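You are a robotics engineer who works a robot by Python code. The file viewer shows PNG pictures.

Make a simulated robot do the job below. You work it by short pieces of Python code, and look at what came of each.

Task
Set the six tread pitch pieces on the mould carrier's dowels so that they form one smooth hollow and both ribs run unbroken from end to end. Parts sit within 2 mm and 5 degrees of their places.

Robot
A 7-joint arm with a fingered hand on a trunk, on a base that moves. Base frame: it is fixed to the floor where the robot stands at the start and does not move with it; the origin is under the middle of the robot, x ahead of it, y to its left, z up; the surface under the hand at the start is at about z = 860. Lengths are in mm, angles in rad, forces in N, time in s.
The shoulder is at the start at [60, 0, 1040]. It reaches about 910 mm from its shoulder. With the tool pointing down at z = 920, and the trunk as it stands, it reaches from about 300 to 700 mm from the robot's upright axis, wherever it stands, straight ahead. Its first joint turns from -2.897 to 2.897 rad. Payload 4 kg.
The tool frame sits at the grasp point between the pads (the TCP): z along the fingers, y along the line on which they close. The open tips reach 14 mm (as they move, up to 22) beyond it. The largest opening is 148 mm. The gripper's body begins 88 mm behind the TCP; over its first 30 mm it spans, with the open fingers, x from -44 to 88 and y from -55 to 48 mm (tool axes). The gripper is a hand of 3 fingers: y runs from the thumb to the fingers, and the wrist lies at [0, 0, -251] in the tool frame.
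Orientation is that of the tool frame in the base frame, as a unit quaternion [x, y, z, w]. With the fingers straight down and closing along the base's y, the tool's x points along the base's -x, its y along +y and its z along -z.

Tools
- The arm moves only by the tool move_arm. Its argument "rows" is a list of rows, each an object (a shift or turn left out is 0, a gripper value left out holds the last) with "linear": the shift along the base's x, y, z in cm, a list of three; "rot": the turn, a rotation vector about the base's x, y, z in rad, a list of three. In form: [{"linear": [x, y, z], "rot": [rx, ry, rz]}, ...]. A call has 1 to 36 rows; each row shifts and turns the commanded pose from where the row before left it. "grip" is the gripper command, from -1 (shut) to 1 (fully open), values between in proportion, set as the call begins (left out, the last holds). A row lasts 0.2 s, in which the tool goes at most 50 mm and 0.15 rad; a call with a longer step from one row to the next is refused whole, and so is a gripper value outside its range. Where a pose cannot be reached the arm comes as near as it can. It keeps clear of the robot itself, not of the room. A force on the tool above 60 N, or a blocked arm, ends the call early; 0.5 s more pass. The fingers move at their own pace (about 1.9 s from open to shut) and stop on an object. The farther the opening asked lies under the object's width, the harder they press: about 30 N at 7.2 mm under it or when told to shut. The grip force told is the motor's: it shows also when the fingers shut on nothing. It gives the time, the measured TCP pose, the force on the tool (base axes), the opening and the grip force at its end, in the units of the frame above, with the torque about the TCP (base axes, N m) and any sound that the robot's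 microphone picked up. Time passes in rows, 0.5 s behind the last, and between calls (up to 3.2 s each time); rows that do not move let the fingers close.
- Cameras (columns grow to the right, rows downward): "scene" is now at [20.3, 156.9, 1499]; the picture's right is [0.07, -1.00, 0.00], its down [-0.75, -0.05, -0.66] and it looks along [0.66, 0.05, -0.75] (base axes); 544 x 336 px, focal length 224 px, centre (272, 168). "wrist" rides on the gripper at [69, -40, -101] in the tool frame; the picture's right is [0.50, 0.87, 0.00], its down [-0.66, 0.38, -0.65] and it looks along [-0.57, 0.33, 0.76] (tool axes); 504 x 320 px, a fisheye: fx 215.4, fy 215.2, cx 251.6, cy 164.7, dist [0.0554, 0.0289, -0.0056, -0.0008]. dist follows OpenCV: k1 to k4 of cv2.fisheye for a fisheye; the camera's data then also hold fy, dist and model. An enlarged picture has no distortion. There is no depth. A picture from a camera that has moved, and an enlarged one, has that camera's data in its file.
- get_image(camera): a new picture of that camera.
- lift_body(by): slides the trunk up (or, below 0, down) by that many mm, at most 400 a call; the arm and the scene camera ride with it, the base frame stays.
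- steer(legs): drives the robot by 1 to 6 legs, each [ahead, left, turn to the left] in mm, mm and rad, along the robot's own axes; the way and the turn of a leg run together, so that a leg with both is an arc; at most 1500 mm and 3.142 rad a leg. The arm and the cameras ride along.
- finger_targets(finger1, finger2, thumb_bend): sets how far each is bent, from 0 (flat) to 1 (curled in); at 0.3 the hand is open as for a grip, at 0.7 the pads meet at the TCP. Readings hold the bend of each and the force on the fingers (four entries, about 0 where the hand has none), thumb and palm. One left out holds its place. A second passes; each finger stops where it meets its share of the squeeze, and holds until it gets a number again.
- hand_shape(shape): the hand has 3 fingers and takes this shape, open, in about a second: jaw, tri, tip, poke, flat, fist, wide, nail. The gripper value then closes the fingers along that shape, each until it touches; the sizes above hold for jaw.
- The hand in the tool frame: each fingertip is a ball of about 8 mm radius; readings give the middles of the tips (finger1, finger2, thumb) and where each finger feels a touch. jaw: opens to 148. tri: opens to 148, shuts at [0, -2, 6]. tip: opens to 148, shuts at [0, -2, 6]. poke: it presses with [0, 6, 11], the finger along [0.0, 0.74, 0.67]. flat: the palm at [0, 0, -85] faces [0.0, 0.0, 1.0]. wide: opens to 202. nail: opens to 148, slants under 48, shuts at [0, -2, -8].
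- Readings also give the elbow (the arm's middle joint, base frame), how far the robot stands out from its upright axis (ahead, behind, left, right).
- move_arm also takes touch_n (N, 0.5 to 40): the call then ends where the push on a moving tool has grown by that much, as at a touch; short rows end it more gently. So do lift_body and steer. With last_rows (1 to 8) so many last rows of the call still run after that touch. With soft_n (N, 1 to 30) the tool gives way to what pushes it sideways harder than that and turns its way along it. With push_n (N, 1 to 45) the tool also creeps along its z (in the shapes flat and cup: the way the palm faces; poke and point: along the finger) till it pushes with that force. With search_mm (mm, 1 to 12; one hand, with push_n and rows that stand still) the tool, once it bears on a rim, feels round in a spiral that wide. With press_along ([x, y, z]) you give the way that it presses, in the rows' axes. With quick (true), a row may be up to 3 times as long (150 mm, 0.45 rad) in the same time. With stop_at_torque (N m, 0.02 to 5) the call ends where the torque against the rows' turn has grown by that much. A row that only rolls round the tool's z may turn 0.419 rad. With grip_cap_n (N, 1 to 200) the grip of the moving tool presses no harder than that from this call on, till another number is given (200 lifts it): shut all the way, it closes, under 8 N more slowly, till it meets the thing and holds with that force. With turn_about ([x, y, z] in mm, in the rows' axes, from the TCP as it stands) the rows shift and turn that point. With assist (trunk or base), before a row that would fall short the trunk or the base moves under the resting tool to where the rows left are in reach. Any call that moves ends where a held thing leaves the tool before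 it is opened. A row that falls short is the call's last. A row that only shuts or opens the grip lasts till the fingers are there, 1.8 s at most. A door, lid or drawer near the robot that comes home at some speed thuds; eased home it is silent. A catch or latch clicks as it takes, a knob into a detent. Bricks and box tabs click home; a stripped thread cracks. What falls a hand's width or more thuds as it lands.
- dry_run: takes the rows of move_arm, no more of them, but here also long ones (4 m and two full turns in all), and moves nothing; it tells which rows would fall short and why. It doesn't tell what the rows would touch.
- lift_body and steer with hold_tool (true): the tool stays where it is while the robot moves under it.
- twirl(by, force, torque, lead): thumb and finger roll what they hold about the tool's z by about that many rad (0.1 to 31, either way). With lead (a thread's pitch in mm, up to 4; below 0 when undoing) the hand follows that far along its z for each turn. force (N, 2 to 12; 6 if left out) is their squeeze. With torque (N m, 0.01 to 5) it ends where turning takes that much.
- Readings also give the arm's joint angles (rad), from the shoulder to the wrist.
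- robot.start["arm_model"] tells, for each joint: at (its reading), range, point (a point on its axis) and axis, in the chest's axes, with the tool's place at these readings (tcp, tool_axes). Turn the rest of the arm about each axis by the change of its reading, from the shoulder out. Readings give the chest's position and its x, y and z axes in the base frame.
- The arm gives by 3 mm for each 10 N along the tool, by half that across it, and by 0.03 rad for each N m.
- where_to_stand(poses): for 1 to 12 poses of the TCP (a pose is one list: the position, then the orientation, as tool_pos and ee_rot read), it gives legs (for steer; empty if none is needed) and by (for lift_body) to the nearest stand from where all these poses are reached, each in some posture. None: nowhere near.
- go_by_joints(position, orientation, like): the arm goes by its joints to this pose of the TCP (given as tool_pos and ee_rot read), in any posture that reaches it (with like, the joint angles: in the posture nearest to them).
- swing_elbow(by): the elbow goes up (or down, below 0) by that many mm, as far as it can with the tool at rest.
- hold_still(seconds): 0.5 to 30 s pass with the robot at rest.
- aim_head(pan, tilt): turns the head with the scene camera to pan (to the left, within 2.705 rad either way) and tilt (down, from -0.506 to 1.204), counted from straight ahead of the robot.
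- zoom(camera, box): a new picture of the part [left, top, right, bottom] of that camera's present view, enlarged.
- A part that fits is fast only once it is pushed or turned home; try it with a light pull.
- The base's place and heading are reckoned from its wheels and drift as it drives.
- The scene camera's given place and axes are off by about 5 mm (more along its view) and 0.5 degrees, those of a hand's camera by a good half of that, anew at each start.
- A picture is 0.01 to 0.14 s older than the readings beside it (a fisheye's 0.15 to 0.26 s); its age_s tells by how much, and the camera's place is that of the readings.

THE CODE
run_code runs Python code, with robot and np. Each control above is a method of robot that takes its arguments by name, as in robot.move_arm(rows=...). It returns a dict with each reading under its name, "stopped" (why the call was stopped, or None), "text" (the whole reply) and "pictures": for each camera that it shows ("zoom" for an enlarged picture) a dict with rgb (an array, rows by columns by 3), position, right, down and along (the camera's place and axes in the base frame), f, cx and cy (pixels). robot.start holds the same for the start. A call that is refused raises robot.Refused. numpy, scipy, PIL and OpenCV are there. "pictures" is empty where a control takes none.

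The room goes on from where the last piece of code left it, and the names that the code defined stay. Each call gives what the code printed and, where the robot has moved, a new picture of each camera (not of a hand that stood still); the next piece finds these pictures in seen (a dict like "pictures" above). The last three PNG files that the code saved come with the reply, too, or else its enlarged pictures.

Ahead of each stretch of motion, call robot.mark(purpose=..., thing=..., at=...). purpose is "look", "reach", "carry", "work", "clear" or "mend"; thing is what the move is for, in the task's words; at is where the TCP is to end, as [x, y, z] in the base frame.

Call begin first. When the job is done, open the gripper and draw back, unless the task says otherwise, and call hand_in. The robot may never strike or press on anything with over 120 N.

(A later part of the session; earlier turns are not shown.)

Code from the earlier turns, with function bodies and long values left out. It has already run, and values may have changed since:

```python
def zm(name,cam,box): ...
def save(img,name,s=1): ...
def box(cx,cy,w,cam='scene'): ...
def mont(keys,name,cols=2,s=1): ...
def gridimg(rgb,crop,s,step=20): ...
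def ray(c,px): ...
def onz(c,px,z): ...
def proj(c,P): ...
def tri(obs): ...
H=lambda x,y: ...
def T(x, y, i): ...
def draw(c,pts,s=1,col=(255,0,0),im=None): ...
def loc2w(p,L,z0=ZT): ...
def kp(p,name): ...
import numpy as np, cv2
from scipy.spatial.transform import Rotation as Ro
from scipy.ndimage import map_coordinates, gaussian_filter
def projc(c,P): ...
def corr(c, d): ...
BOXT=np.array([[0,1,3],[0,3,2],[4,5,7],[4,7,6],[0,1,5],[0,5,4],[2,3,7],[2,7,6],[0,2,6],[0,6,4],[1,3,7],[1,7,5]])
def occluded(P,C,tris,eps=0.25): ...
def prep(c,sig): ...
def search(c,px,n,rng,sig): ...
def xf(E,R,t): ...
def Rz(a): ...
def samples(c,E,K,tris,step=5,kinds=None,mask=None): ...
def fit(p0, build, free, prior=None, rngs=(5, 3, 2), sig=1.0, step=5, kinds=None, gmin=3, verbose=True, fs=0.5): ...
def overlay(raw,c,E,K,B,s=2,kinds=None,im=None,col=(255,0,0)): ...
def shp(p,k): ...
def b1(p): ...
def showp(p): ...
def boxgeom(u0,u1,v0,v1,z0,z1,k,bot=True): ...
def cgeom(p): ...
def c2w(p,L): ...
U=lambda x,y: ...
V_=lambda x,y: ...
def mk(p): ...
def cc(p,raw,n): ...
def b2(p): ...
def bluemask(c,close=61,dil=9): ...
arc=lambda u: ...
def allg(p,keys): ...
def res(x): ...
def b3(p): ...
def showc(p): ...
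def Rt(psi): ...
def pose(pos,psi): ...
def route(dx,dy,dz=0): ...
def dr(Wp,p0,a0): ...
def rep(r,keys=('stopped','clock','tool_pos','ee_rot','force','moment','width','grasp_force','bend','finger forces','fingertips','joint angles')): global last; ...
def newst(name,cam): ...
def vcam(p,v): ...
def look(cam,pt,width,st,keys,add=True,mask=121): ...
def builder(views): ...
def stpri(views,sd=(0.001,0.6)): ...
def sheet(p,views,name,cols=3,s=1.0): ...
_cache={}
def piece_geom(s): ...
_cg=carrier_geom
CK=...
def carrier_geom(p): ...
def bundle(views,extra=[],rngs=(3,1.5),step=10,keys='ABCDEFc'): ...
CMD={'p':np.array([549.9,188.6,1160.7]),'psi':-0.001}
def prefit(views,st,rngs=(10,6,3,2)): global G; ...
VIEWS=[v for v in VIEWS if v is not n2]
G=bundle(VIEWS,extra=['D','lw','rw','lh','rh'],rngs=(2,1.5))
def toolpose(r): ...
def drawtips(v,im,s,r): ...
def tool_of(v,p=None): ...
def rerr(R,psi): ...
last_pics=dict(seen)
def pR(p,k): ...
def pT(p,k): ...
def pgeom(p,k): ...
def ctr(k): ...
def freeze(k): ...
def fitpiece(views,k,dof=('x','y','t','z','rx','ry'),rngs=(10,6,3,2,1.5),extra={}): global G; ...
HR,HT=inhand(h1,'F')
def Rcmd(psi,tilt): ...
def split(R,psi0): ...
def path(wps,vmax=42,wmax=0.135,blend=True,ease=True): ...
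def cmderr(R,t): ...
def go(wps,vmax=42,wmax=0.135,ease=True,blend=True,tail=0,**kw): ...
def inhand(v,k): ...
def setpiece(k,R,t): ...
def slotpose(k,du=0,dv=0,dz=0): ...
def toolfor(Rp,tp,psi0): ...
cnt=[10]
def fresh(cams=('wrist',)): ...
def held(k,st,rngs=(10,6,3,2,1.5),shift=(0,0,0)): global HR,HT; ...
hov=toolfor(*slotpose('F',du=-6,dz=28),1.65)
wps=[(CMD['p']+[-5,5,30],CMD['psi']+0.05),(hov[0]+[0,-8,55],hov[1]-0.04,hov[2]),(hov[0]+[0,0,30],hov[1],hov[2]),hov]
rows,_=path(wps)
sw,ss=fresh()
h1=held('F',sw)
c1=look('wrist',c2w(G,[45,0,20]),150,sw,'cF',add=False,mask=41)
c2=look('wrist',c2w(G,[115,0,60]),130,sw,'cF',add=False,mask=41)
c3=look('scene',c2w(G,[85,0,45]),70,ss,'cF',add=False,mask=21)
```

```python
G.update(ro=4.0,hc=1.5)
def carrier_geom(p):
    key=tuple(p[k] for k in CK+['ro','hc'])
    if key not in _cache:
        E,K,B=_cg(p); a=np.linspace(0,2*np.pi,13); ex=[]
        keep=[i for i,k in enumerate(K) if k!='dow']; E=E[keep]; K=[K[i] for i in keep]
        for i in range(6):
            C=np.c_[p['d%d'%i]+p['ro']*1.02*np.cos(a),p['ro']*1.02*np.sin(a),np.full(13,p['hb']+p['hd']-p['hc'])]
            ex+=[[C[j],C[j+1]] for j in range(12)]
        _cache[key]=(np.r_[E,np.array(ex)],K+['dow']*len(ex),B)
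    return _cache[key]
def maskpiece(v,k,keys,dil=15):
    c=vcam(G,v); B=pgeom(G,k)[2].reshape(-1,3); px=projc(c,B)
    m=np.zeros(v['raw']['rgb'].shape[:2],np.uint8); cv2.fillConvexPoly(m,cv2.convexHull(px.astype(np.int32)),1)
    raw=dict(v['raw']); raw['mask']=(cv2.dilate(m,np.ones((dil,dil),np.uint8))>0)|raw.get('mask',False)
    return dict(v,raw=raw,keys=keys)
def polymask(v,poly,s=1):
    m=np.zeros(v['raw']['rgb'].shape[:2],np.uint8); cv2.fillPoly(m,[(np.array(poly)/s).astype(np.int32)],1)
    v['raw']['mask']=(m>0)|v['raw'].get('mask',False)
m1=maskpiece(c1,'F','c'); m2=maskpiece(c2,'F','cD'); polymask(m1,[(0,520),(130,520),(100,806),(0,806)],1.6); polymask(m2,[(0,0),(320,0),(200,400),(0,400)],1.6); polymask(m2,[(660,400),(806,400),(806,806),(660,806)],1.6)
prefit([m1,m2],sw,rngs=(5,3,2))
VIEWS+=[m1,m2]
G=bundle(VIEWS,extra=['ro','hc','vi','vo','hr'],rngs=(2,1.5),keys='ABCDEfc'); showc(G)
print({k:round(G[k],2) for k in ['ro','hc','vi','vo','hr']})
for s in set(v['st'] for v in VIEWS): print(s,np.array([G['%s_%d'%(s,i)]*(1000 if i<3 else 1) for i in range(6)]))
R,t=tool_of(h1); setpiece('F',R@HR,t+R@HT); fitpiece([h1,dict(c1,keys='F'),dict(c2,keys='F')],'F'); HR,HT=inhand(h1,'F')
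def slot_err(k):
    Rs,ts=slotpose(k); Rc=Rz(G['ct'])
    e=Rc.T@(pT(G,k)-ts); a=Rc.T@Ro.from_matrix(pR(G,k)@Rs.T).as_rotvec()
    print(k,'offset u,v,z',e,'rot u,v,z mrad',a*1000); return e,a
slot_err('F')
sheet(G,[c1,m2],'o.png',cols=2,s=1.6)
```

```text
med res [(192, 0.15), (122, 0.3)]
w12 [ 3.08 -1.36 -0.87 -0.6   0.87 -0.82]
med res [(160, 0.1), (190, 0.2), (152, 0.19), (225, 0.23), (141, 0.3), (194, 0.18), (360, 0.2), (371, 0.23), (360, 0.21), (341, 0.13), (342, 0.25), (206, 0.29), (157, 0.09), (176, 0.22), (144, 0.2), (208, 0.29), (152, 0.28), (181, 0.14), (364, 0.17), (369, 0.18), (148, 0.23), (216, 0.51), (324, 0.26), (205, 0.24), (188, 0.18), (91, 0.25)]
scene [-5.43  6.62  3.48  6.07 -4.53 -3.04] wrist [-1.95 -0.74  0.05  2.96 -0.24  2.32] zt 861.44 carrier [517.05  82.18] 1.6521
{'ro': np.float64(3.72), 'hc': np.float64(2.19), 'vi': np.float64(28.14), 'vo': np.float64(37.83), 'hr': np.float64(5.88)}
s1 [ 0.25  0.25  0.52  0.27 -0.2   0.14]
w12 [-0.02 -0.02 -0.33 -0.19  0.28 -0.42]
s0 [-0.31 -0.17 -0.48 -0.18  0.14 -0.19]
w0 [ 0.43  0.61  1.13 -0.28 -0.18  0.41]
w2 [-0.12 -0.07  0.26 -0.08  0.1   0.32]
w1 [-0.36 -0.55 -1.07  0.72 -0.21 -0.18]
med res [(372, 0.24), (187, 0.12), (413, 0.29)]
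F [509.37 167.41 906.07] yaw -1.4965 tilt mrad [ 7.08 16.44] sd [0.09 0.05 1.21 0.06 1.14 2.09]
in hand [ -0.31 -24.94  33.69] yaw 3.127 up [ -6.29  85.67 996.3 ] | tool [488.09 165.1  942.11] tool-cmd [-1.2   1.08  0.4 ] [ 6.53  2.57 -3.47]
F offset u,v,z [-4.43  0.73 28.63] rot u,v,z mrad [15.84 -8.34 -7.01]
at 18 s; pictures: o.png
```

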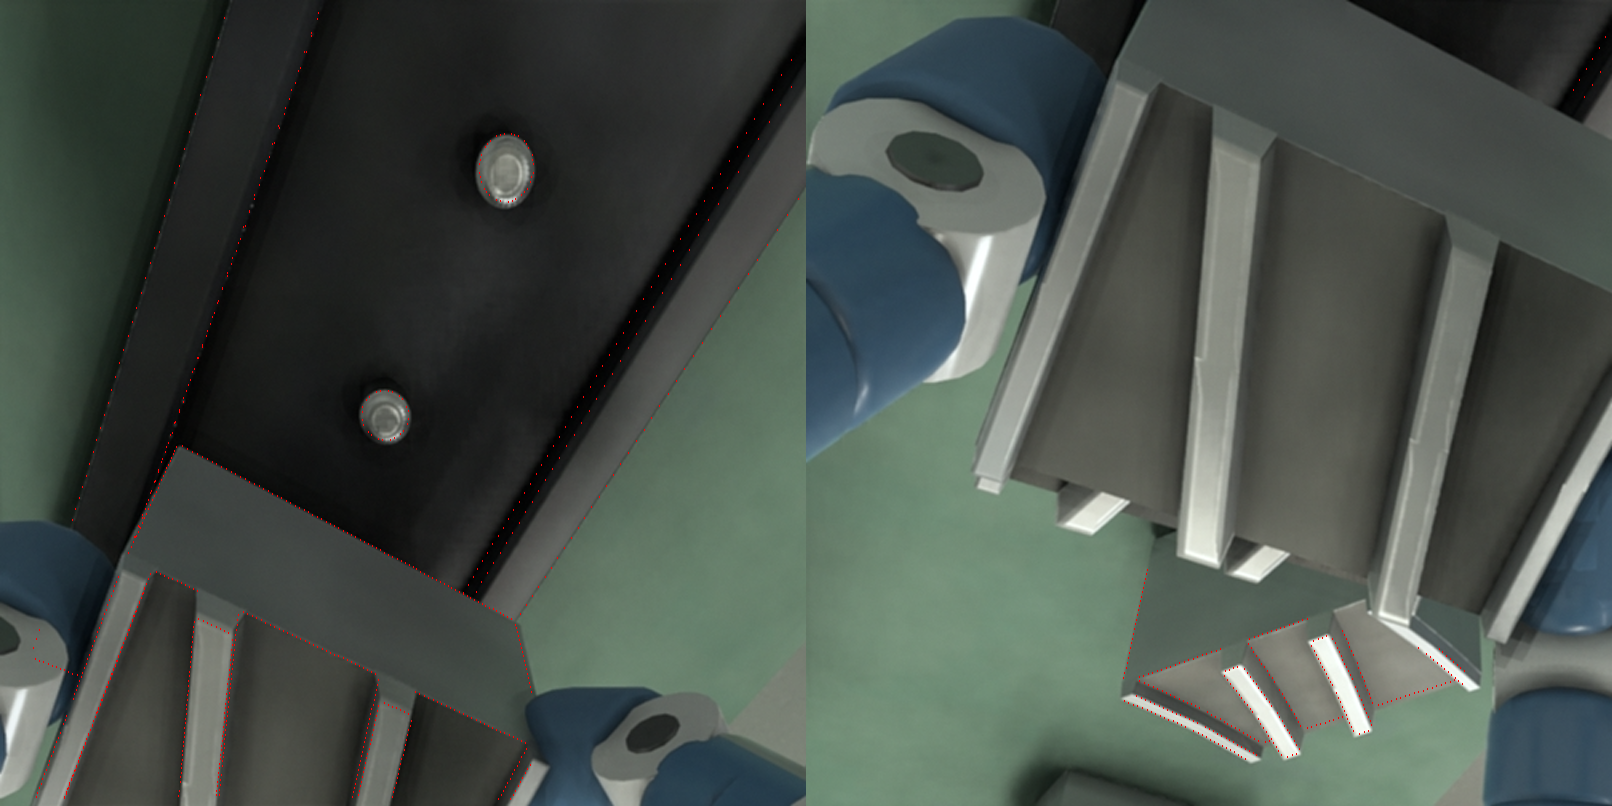

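```python
def cmdfor(k,du=0,dv=0,dz=0,gain=1.0):
    Rs,ts=slotpose(k,du,dv,dz); Rp,tp=pR(G,k),pT(G,k)
    dR=Ro.from_rotvec(gain*Ro.from_matrix(Rs@Rp.T).as_rotvec()).as_matrix(); R=dR@Rcmd(CMD['psi'],CMD['tilt']); psi,tilt=split(R,CMD['psi'])
    return (ts+dR@(CMD['p']-tp),psi,tilt)
w=cmdfor('F',du=-0.6,dz=11); print(w)
r=go([w],vmax=7,tail=1)
def measure(k,others='',name='o.png',extra_views=True,shift=(0,0,0),rng0=(8,5,3,2,1.5)):
    global G,HR,HT
    sw,ss=fresh(); h=held(k,sw,rngs=rng0,shift=shift)
    R,t=tool_of(h); ahead=pT(G,k)+R[:,0]*45; 
    c1=look('wrist',ahead,160,sw,'c'+others+k,add=False,mask=41)
    fingermask(c1);fingermask(h)
    m=maskpiece(c1,k,'c'+others); m2=maskpiece(h,k,'c'+others)
    prefit([m,m2],sw,rngs=(5,3,2))
    R,t=tool_of(h); setpiece(k,R@HR,t+R@HT); fitpiece([h,dict(c1,keys=k)],k,rngs=(2,1.5)); HR,HT=inhand(h,k)
    e=slot_err(k); h=dict(h,keys='c'+others+k); sheet(G,[c1,h],name,cols=2,s=1.6); return e,[m,m2]
def fingermask(v):
    # white joints of thumb and fingers, as capsules from the tips up to the palm
    R,t=tool_of(v); c=vcam(G,v); m=np.zeros(v['raw']['rgb'].shape[:2],np.uint8)
    for tp in last['fingertips']:
        tp=np.array(tp); rad=np.r_[tp[:2]/np.linalg.norm(tp[:2]),0]
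        if tp[1]>-20: rad=np.array([np.sign(tp[0])*0.866,0.5,0]); pts=[tp+rad*10+[0,0,-10],tp+rad*20+[0,0,-20],tp+rad*30+[0,0,-32]]
        else: pts=[tp+rad*6+[0,0,-14],tp+rad*8+[0,0,-25],tp+rad*9+[0,0,-40]]
        for q in pts:
            S=R@(q+10*Ro.random(60,random_state=0).apply([0,0,1.])).T; px=projc(c,S.T+t)
            cv2.fillConvexPoly(m,cv2.convexHull(np.clip(px,-3000,3000).astype(np.int32)),1)
    v['raw']['mask']=(m>0)|v['raw'].get('mask',False)
```

```text
(array([489.15, 168.01, 923.77]), np.float64(1.6701720769792006), array([0.08, 0.01, 0.  ]))
stopped: None | clock: 18.7 | tool_pos: [488.8, 167.2, 922.9] | ee_rot: [0.74, -0.671, -0.026, 0.035] | force: [-0.1, 0.1, -1.4] | moment: [0.01, 0.07, 0.04] | width: 51.8 | grasp_force: 24.1 | bend: [0.66, 0.66, 0.47] | finger forces: [12.5, 11.8, 0.0, 0.0, 24.5, 0.1] | fingertips: [[11.0, 13.2, 6.3], [-10.8, 12.0, 6.5], [0.2, -53.8, 6.8]] | joint angles: [0.332, 0.223, 0.684, 2.136, -0.161, 0.923, -2.791]
   touch : [[11.0, 6.6, 7.1], [-10.8, 6.9, 6.1], [0.1, -50.3, 7.1]]
   joints allow a turn about the tool's z of : [5.934, -1.222]
rows 5 cmd {'p': array([489.15, 168.01, 923.77]), 'psi': np.float64(1.6701720769792006), 'tilt': array([0.08, 0.01, 0.  ])} meas-cmd [-0.35 -0.81 -0.87] [ 4.27  3.42 -1.86]
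at 19 s; pictures: scene, wrist
```

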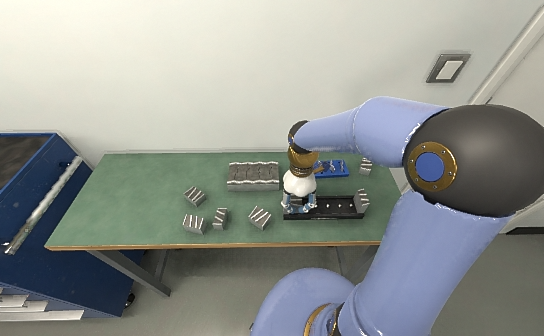

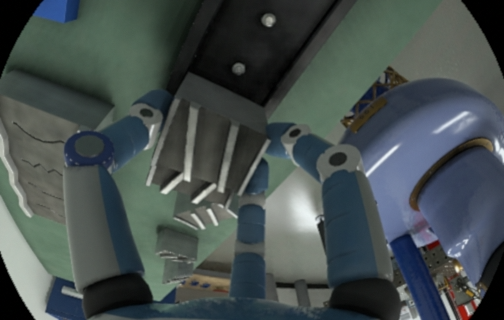

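```python
e,ms=measure('F')
```

```text
med res [(369, 0.2)]
F [508.42 170.51 887.21] yaw -1.4890 tilt mrad [-2.56  1.3 ] sd [0.13 0.07 1.91 0.1  1.89 2.96]
in hand [ -0.28 -24.94  33.63] yaw 3.126 up [ -5.93  85.53 996.32] | tool [486.6  168.39 922.89] tool-cmd [-2.55  0.38 -0.88] [ 4.38  3.79 -2.14]
med res [(133, 0.23), (108, 0.45)]
w13 [ 5.92 -3.87 -6.33 -1.3   1.16  3.24]
med res [(358, 0.2), (213, 0.11)]
F [508.67 173.55 885.19] yaw -1.4865 tilt mrad [-3.53 -8.83] sd [0.11 0.06 1.62 0.09 1.54 2.55]
in hand [ -0.3  -24.97  33.65] yaw 3.126 up [ -5.36  86.45 996.24] | tool [486.51 171.37 920.68] tool-cmd [-2.64  3.36 -3.09] [ 3.89 -5.36  0.34]
F offset u,v,z [1.75 0.93 7.75] rot u,v,z mrad [-8.51  4.24  2.97]
at 19 s; pictures: o.png
```

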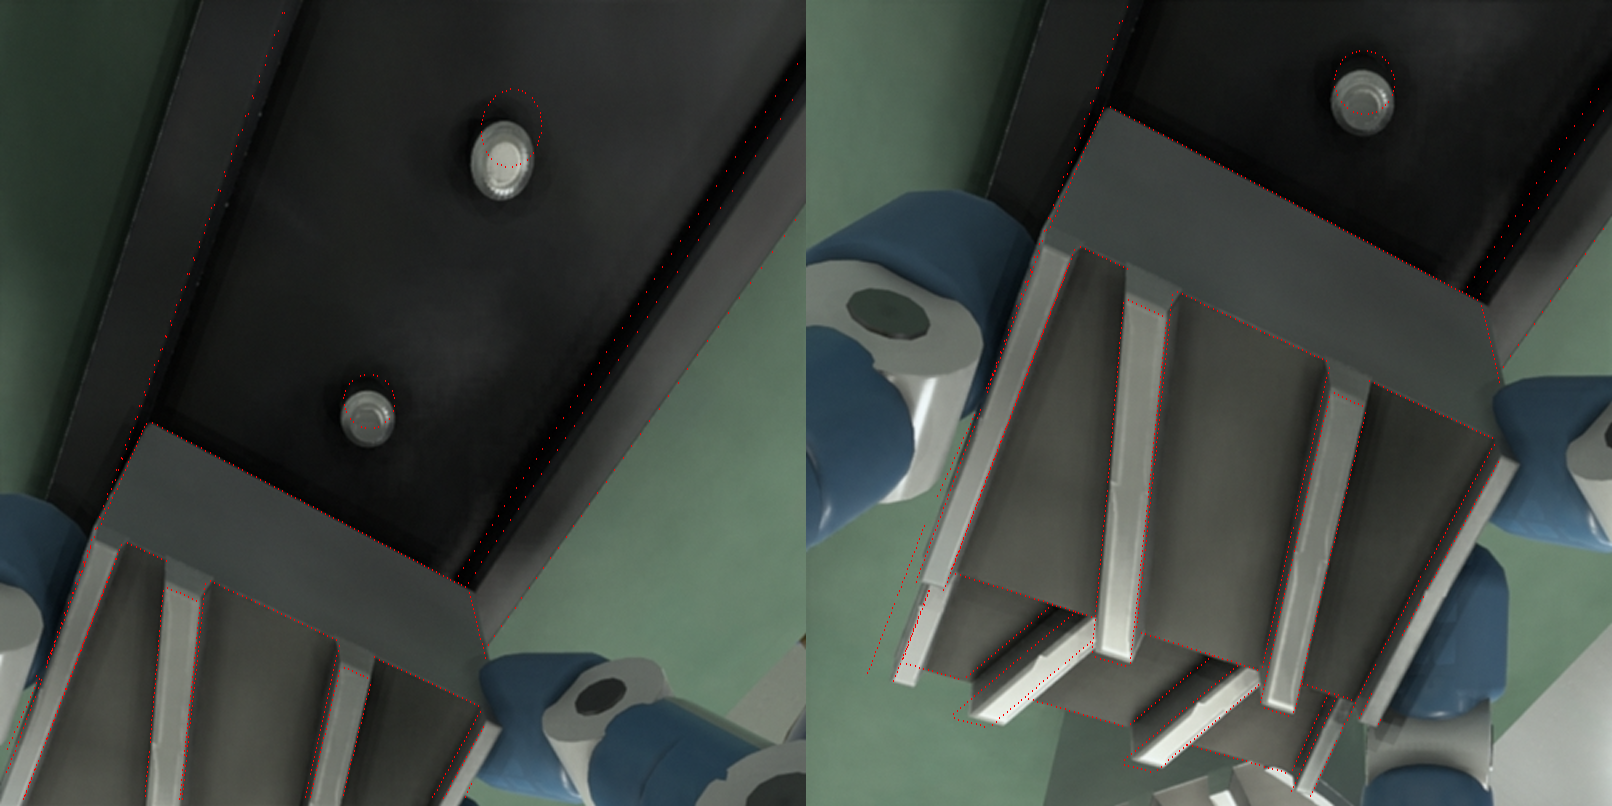

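```python
def edgescore_setup(views,sig):
    out=[]
    for raw,c,E,K,B in builder(views)(G):
        idx,ts,px,n=samples(c,E,K,B[:,BOXT].reshape(-1,3,3),6,None,raw.get('mask'))
        if len(idx)==0: continue
        Pw=E[idx,0]*(1-ts[:,None])+E[idx,1]*ts[:,None]
        g=[gaussian_filter(np.sqrt(raw['rgb'][...,i].astype(float)+4),sig) for i in range(3)]
        gx=np.stack([np.gradient(a,axis=1) for a in g],-1); gy=np.stack([np.gradient(a,axis=0) for a in g],-1)
        wt=np.array([2.5 if K[i]=='dow' else 1 for i in idx])
        out.append((c,Pw,n,gx,gy,wt))
    return out
def edgescore(S_,d):
    tot=0
    for c,Pw,n,gx,gy,wt in S_:
        px=projc(c,Pw+d); h,w=gx.shape[:2]; x=np.clip(px[:,0],0,w-1).astype(int); y=np.clip(px[:,1],0,h-1).astype(int)
        g=np.linalg.norm(gx[y,x]*n[:,:1]+gy[y,x]*n[:,1:],axis=1); tot+=(np.sqrt(g)*wt).sum()
    return tot
def coarse(views,R=3.5,Rz_=2.5,step=0.5,sig=2.0):
    S_=edgescore_setup(views,sig); a=np.arange(-R,R+.01,step); b=np.arange(-Rz_,Rz_+.01,step*2 if Rz_>0 else 1)
    best=max((edgescore(S_,np.array([x,y,z])),x,y,z) for x in a for y in a for z in b)
    return np.array(best[1:])
def prefit(views,st,rngs=(3,2,1.5),reset=True):
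    global G
    if reset:
        for i in range(6): G['%s_%d'%(st,i)]=0.
    d=coarse(views); raw=views[0]['raw']; M=np.array([raw['right'],raw['down'],raw['along']])
    for i,x in enumerate(M@(-d)): G['%s_%d'%(st,3+i)]+=x
    pri={'%s_%d'%(st,i):(0,0.002 if i<3 else 2) for i in range(6)}
    G=fit(G,builder(views),list(pri),prior=pri,rngs=rngs,step=8)
    print(st,'coarse',d,np.array([G[k]*(1000 if i<3 else 1) for i,k in enumerate(pri)]))
e,ms=measure('F')
```

```text
med res [(366, 0.21)]
F [508.38 170.51 887.2 ] yaw -1.4887 tilt mrad [-2.74  2.  ] sd [0.14 0.07 1.93 0.1  1.93 3.05]
in hand [ -0.28 -24.91  33.65] yaw 3.126 up [ -5.81  84.82 996.38] | tool [486.6  168.39 922.89] tool-cmd [-2.55  0.38 -0.88] [ 4.38  3.79 -2.14]
med res [(180, 0.17), (131, 0.28)]
w14 coarse [-2.   0.  -1.5] [ 0.56 -0.86  0.59 -1.37 -0.2  -1.48]
med res [(355, 0.21), (214, 0.14)]
F [510.41 170.4  887.96] yaw -1.4898 tilt mrad [-3.58  0.28] sd [0.12 0.06 1.64 0.09 1.56 2.62]
in hand [ -0.28 -24.95  33.69] yaw 3.126 up [ -5.25  85.94 996.29] | tool [488.57 168.31 923.68] tool-cmd [-0.58  0.3  -0.1 ] [ 4.    3.24 -3.11]
F offset u,v,z [-1.53 -0.55 10.51] rot u,v,z mrad [ 0.56  3.55 -0.35]
at 19 s; pictures: o.png
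```

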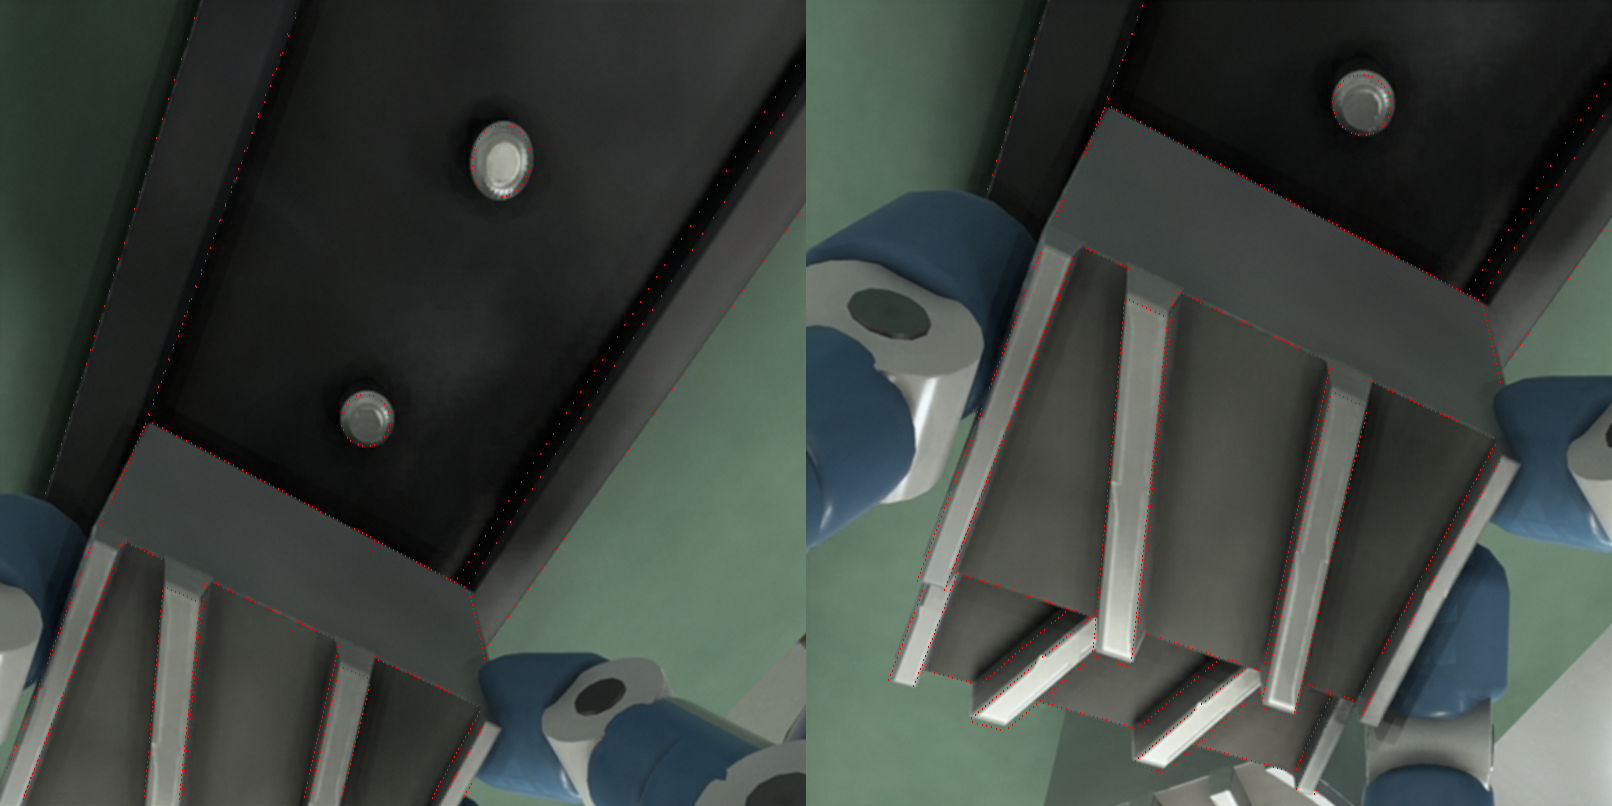

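```python
G['ro']=3.9
w1=cmdfor('F',dz=9.3); w2=cmdfor('F',dz=-1.5)
r=go([w1,w2],vmax=2.2,blend=False,ease=False,touch_n=8,tail=2)
```

```text
stopped: None | clock: 20.5 | tool_pos: [488.6, 168.6, 913.1] | ee_rot: [0.74, -0.671, -0.025, 0.033] | force: [-0.2, 0.4, 2.3] | moment: [0.04, -0.13, 0.0] | width: 51.8 | grasp_force: 24.2 | bend: [0.66, 0.66, 0.47] | finger forces: [12.1, 12.2, 0.0, 0.0, 24.4, 0.0] | fingertips: [[11.0, 11.3, 6.7], [-10.8, 10.6, 7.1], [0.2, -55.7, 7.6]] | joint angles: [0.319, 0.243, 0.679, 2.154, -0.18, 0.888, -2.768]
   mean force : [0.09, -0.01, 1.25]
   touch : [[10.9, 6.2, 5.0], [-11.4, 5.2, 5.9], [0.4, -49.7, 7.7]]
   joints allow a turn about the tool's z of : [5.934, -1.222]
rows 8 cmd {'p': array([488.47, 169.36, 911.75]), 'psi': np.float64(1.6706627230351334), 'tilt': array([0.08, 0.01, 0.  ])} meas-cmd [ 0.13 -0.76  1.35] [ 2.32 -0.46 -2.23]
at 21 s; pictures: scene, wrist
```

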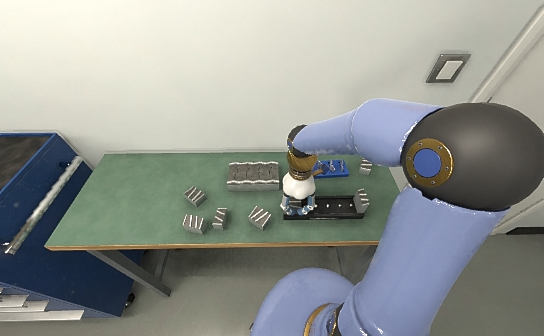

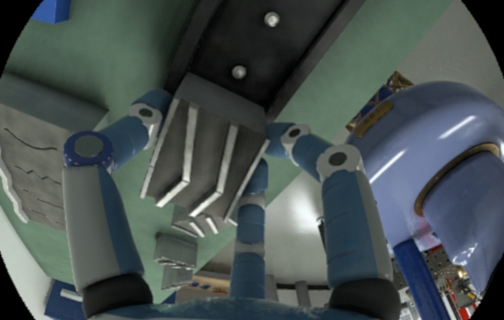

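```python
e,ms=measure('F')
```

```text
med res [(353, 0.28)]
F [510.46 171.66 877.37] yaw -1.4924 tilt mrad [ -1.99 -12.22] sd [0.18 0.07 2.24 0.12 2.08 3.91]
in hand [ -0.33 -25.55  33.27] yaw 3.123 up [ -4.94  92.35 995.71] | tool [487.78 169.4  912.59] tool-cmd [-0.68  0.05  0.84] [ 1.7  -2.54 -3.  ]
med res [(113, 0.11), (156, 0.6)]
w15 coarse [ 0.   0.  -1.5] [-1.24 -0.34  1.68  0.07  0.26 -0.04]
med res [(332, 0.26), (188, 0.14)]
F [510.26 171.88 877.61] yaw -1.4941 tilt mrad [ -1.91 -11.43] sd [0.15 0.06 1.94 0.11 1.67 3.32]
in hand [ -0.34 -25.58  33.31] yaw 3.123 up [ -4.58  92.92 995.66] | tool [487.6  169.63 912.9 ] tool-cmd [-0.86  0.28  1.15] [ 2.09 -1.15 -4.55]
F offset u,v,z [-0.05 -0.52  0.17] rot u,v,z mrad [-11.24   2.81  -4.67]
at 21 s; pictures: o.png
```

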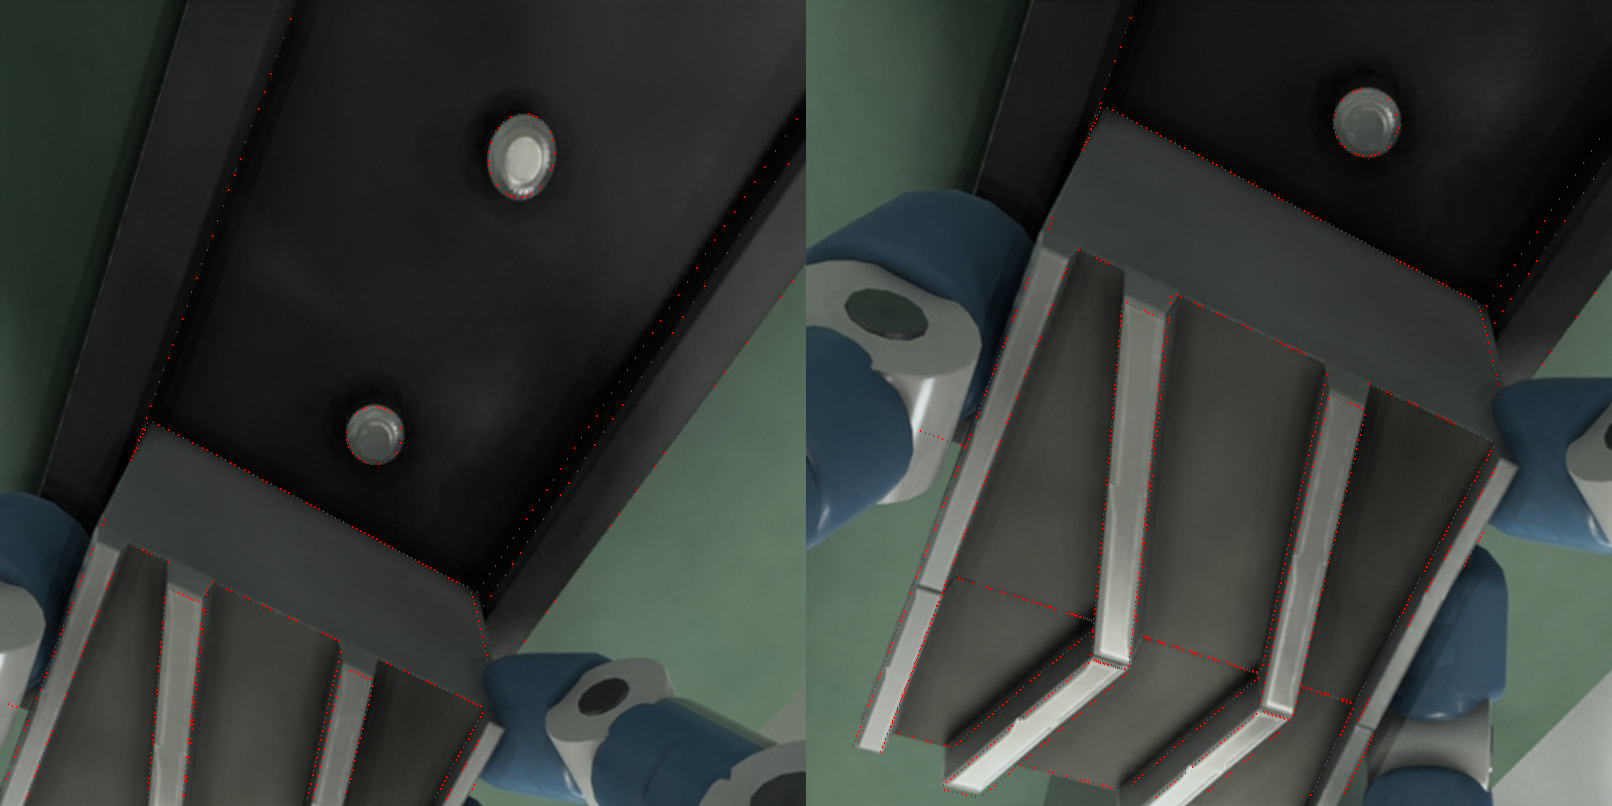

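```python
Wp=last_pics['wrist']; Wc=cc(G,Wp,'w'); R,t=tool_of(dict(raw=Wp,st='s%d'%cnt[0]))
def fray(c,px):
    x=(px[0]-c['cx'])/c['f']; y=(px[1]-c['cy'])/c['fy']; td=np.hypot(x,y); th=td; k=c['dist']
    for _ in range(20): th=td/(1+k[0]*th**2+k[1]*th**4+k[2]*th**6+k[3]*th**8)
    return c['along']*np.cos(th)+(c['right']*x+c['down']*y)/td*np.sin(th)
def inplane(px,rad,off):
    o=R.T@(Wc['position']-t); d=R.T@fray(Wc,px); n=np.array([rad[1],-rad[0],0]); n*=np.sign(n@o)
    q=o+d*(off-n@o)/(n@d); return np.array([q@rad,q[2]])
f1=np.array([.866,.5,0]); th=np.array([0,-1.,0])
print('finger1 DIP',inplane((295,132),f1,8.5+4),'PIP',inplane((340,158),f1,9.5+2))
print('thumb DIP',inplane((145,113),th,8.5),'PIP',inplane((89,147),th,9.5))
a=zm('fw','wrist',[40,60,400,320]); save(a['rgb'],'a.png',2)
c3=look('scene',c2w(G,[85,0,55]),70,'s%d'%cnt[0],'cF',add=False,mask=21)
save(drawtips(c3,overlay(*builder([c3])(G)[0],s=2),2,last),'b.png')
```

```text
finger1 DIP [ 33.08 -17.64] PIP [ 45.97 -42.89]
thumb DIP [ 58.65 -14.21] PIP [ 67.32 -47.4 ]
at 21 s; pictures: a.png, b.png
```

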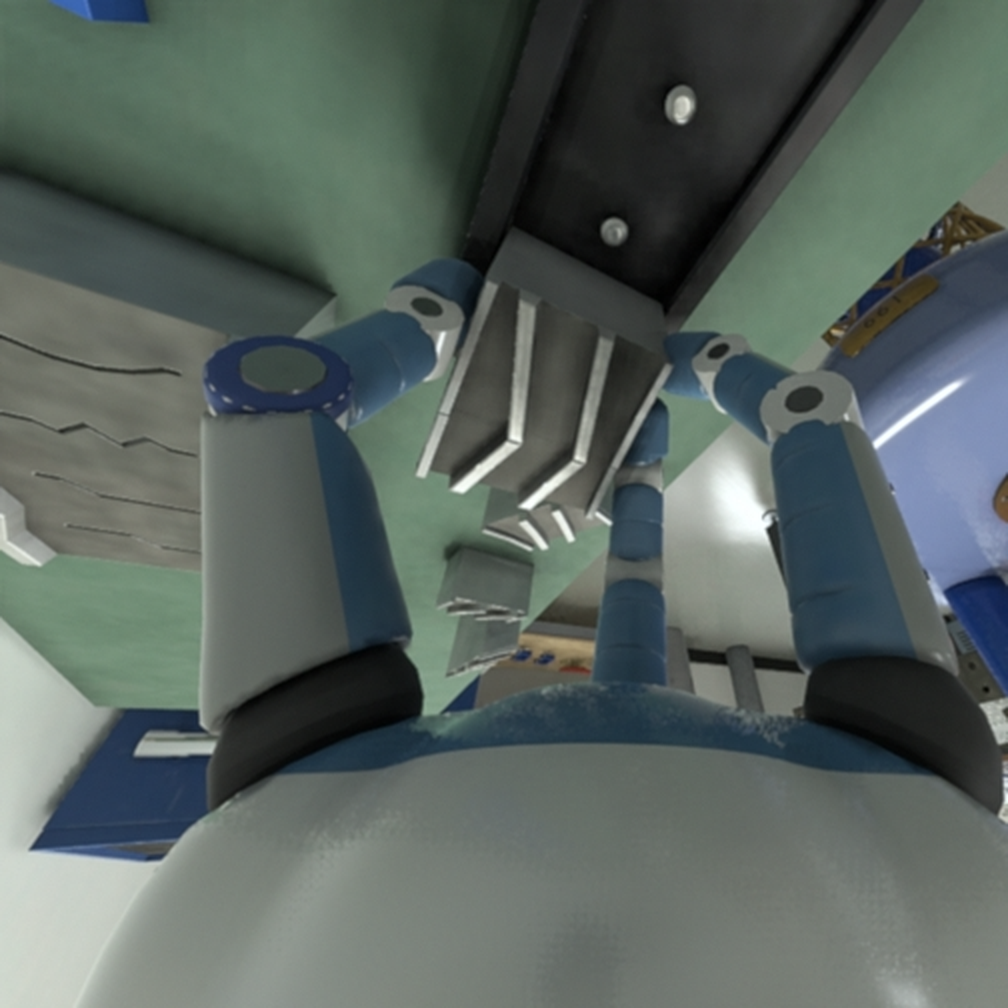

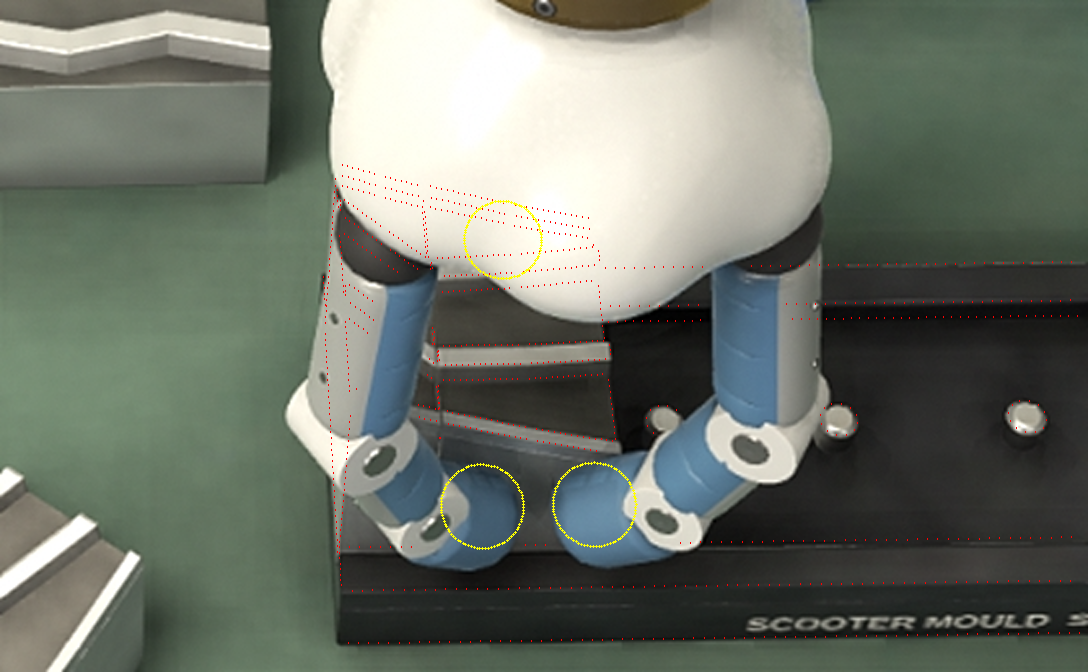

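```python
robot.mark(purpose='clear',thing='first tread pitch piece',at=[float(x) for x in CMD['p']+[-3,0,60]])
r=robot.finger_targets(finger1=0.56,finger2=0.56,thumb_bend=0.34); rep(r)
```

```text
stopped: None | clock: 21.6 | tool_pos: [488.4, 169.9, 912.0] | ee_rot: [0.74, -0.672, -0.026, 0.035] | force: [1.1, 0.2, 0.0] | moment: [-0.01, 0.03, 0.0] | width: 85.0 | grasp_force: 0.1 | bend: [0.56, 0.56, 0.35] | finger forces: [0.0, 0.0, 0.0, 0.1, 0.0, 0.0] | fingertips: [[28.9, 16.7, 5.7], [-28.9, 17.3, 6.2], [0.5, -79.5, 5.7]] | joint angles: [0.316, 0.248, 0.677, 2.154, -0.182, 0.887, -2.766]
   mean force : [-0.12, -0.12, 0.28]
at 22 s; pictures: scene, wrist
```

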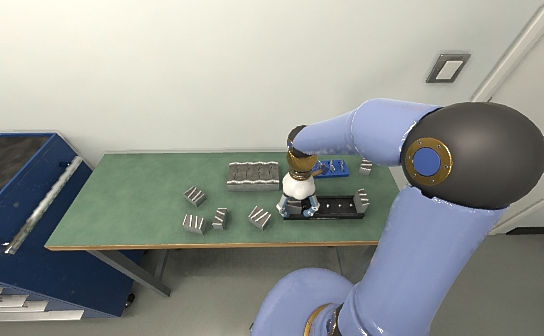

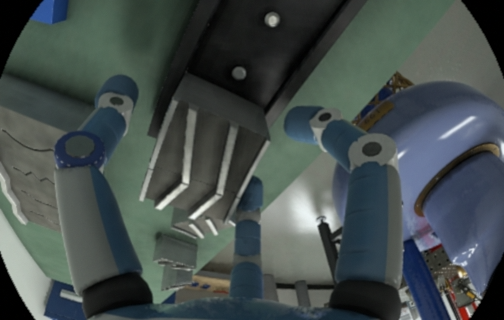

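```python
e,ms=measure('F',name='seat.png')
VIEWS+=ms
def seat(k):
    R,t=slotpose(k); setpiece(k,R,t)
def grasp_pose(k,psi,hc,gap=2.0,tilt=0.0):
    # TCP pose with the two fingertips (y=6.3,z=5.8 in the tool) 'gap' before the end face, hc above the table
    R=Rcmd(psi,np.array([tilt,0,0])); d=Rt(psi)[:,1]
    tipc=pT(G,k)+d*(27.4+8+gap)+[0,0,hc]
    return (tipc-R@np.array([0,6.3,5.8]),psi,np.array([tilt,0,0]))
gp=grasp_pose('C',G['Ct'],22.5,gap=2.5,tilt=-0.03); print(gp)
up=np.array([0,0,1.])
p0=CMD['p'].copy()
wps=[(p0+[-4,0,50],CMD['psi']),(np.r_[p0[:2]+[-12,45],975],CMD['psi']-0.03),(np.r_[gp[0][:2]+[0,-25],960],gp[1],gp[2]),(np.r_[gp[0][:2],935],gp[1],gp[2])]
rows,_=path(wps,vmax=38); print(len(rows),robot.dry_run(rows=rows)['text'])
```

```text
med res [(358, 0.34)]
F [510.91 172.75 877.39] yaw -1.4903 tilt mrad [ -1.16 -20.  ] sd [0.14 0.07 2.09 0.12 2.09 3.13]
in hand [ -0.31 -26.04  31.75] yaw 3.123 up [ -5.47 103.51 994.61] | tool [487.74 170.42 911.22] tool-cmd [-0.73  1.07 -0.53] [ 0.88  0.78 -1.11]
med res [(116, 0.14), (142, 0.35)]
w16 coarse [ 0.   1.  -0.5] [-0.61 -1.3   3.53  0.65 -0.57 -0.1 ]
med res [(357, 0.37), (183, 0.19)]
F [510.82 171.98 877.17] yaw -1.4950 tilt mrad [ -2.23 -21.15] sd [0.12 0.06 1.76 0.1  1.66 2.6 ]
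in hand [ -0.28 -26.16  31.71] yaw 3.122 up [ -4.78 105.97 994.36] | tool [487.57 169.77 910.99] tool-cmd [-0.9   0.42 -0.76] [ 0.31  2.16 -4.62]
F offset u,v,z [ 0.01 -1.09 -0.27] rot u,v,z mrad [-20.91   3.89  -5.57]
(array([420.57, 401.31, 889.93]), np.float64(1.4886783953109755), array([-0.03,  0.  ,  0.  ]))
9 every row is in reach
fingertips at the last pose, as now bent (base frame): [[401.0, 374.0, 929.0], [406.0, 432.0, 929.0], [499.0, 395.0, 932.0]]
at 22 s; pictures: scene, wrist, seat.png
```

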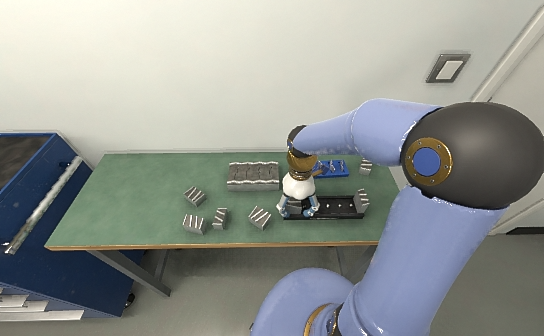

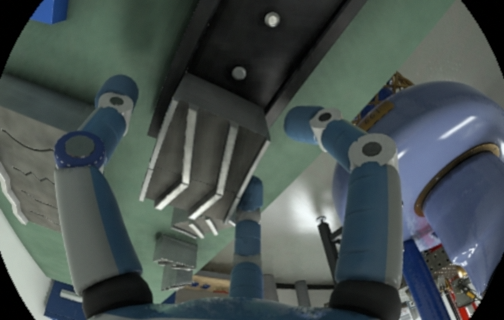

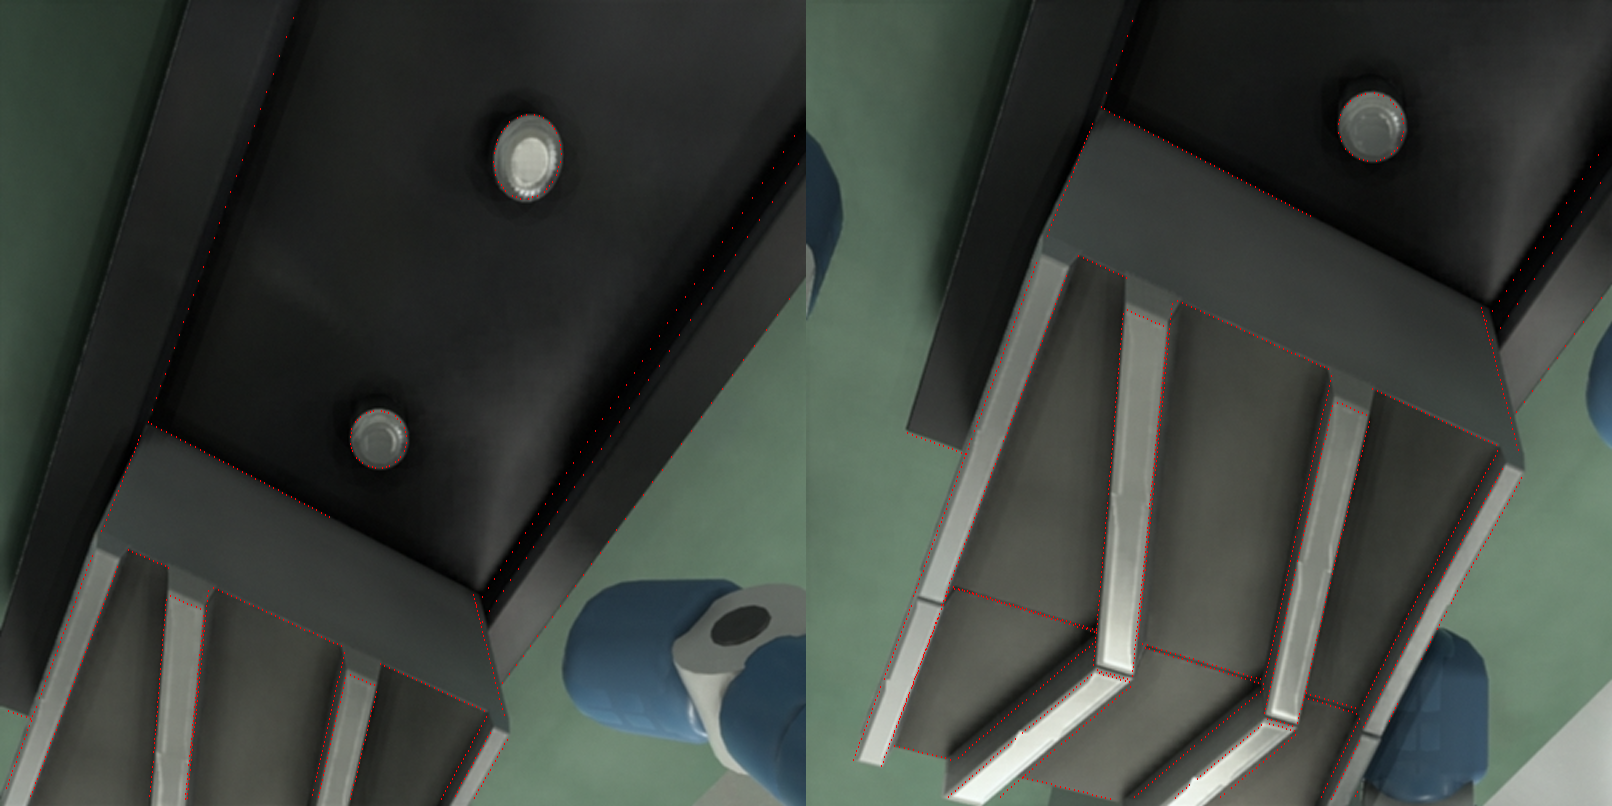

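```python
seat('F')
robot.mark(purpose='reach',thing='second tread pitch piece (narrow, low)',at=[float(x) for x in gp[0]])
r=go(wps,vmax=38)
r=robot.finger_targets(finger1=0.68,finger2=0.68); rep(r)
```

```text
stopped: None | clock: 24.0 | tool_pos: [419.7, 400.0, 937.0] | ee_rot: [-0.678, 0.735, -0.01, 0.011] | force: [-0.5, 0.7, 1.0] | moment: [0.0, -0.03, 0.0] | width: 84.6 | grasp_force: 0.1 | bend: [0.56, 0.56, 0.36] | finger forces: [0.0, 0.0, 0.0, 0.1, 0.0, 0.0] | fingertips: [[28.9, 16.7, 5.7], [-28.9, 17.3, 6.2], [0.4, -77.6, 6.2]] | joint angles: [-0.279, 0.386, 0.789, 1.923, -0.365, 0.956, -1.819]
   joints allow a turn about the tool's z of : [5.236, -1.745]
rows 9 cmd {'p': array([420.57, 401.31, 935.  ]), 'psi': np.float64(1.4886783953109755), 'tilt': array([-0.03,  0.  ,  0.  ])} meas-cmd [-0.87 -1.31  2.  ] [2.63 0.17 1.52]
stopped: None | clock: 25.0 | tool_pos: [419.8, 399.9, 937.0] | ee_rot: [-0.678, 0.735, -0.01, 0.011] | force: [0.1, -0.3, 1.0] | moment: [-0.01, 0.02, 0.02] | width: 69.9 | grasp_force: 0.1 | bend: [0.68, 0.68, 0.36] | finger forces: [0.0, 0.0, 0.0, 0.0, 0.0, 0.1] | fingertips: [[10.2, 5.7, 5.9], [-9.1, 6.0, 6.1], [0.4, -77.6, 6.2]] | joint angles: [-0.278, 0.384, 0.789, 1.925, -0.363, 0.955, -1.82]
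   mean force : [0.07, -0.09, 0.02]
at 25 s; pictures: scene, wrist
```

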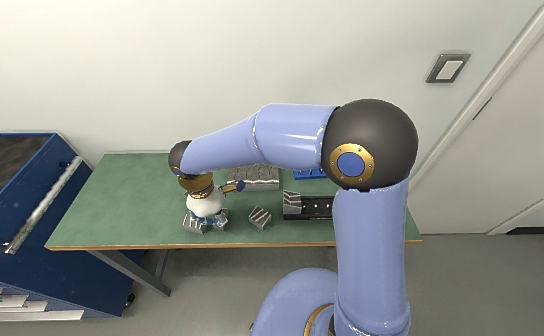

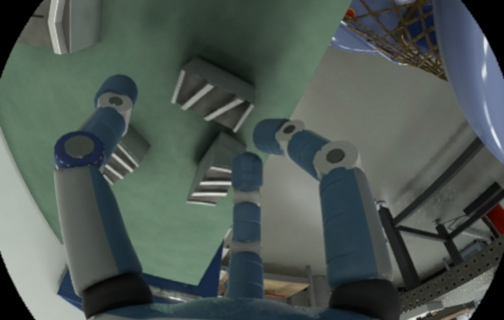

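```python
def hovermeas(k,others='',name='hov.png',wd=150):
    global G
    sw,ss=fresh()
    v=look('wrist',ctr(k),wd,sw,k+others,add=False,mask=41); fingermask(v)
    prefit([v],sw); VIEWS.append(v)
    return v
hv=hovermeas('C','B',wd=170)
shapefree=lambda ks:[k+n for k in ks for n in ('w','h0','h1','a0','b0','a1','b1')]
G=bundle(VIEWS,extra=shapefree('C')+shapefree('f')+['D','lw','rw','lh','rh'],rngs=(2,1.5),keys='ABCDEfc'); showc(G); showp(G); print([round(G[n],2) for n in shapefree('f')])
R,t=tool_of(hv); print('tool-cmd',*cmderr(R,t))
sheet(G,[hv],'hov.png',cols=1,s=2)
```

```text
med res [(201, 0.33)]
w17 coarse [-1.   0.5 -0.5] [ 1.14 -2.24  1.52 -0.68  0.02 -1.02]
med res [(160, 0.08), (190, 0.2), (153, 0.16), (227, 0.21), (141, 0.3), (194, 0.14), (358, 0.21), (371, 0.23), (355, 0.23), (340, 0.13), (340, 0.24), (211, 0.26), (157, 0.11), (178, 0.21), (145, 0.16), (209, 0.28), (152, 0.3), (184, 0.09), (362, 0.18), (369, 0.19), (148, 0.24), (216, 0.48), (326, 0.25), (204, 0.2), (188, 0.17), (91, 0.3), (115, 0.21), (100, 0.24), (155, 0.14)]
scene [-6.    4.88  0.5   6.86 -4.08 -2.97] wrist [-1.77  1.18 -1.84  3.19 -0.63  2.53] zt 860.98 carrier [516.92  82.35] 1.6562
{'D': np.float64(54.64), 'R': 255, 'lh': np.float64(3.49), 'lw': np.float64(2.73), 'rw': np.float64(4.26), 'rh': np.float64(5.64)}
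A [528.29 501.48  -0.56  41.2   28.96  25.5  -17.14   2.01 -10.2   12.87]
B [422.7  468.91  -0.15  29.2   37.44  48.4  -15.05   3.    -7.03   9.92]
C [451.11 398.78   1.5   29.45  34.73  28.74  -5.24  16.66 -16.85   2.1 ]
D [460.42 277.44  -0.56  41.2   28.04  37.44  -0.46  16.63 -15.17   2.93]
E [703.11 -93.25   1.25  35.2   28.04  25.5  -16.93   0.03 -12.97   9.99]
F [509.73 171.88  -1.49  35.2   48.4   35.68 -13.76   6.26  -5.07  16.97]
[np.float64(35.13), np.float64(48.73), np.float64(35.95), np.float64(-13.9), np.float64(6.12), np.float64(-5.06), np.float64(16.77)]
tool-cmd [-0.09 -0.21  1.28] [ 2.27 -1.38  0.13]
at 25 s; pictures: hov.png
```

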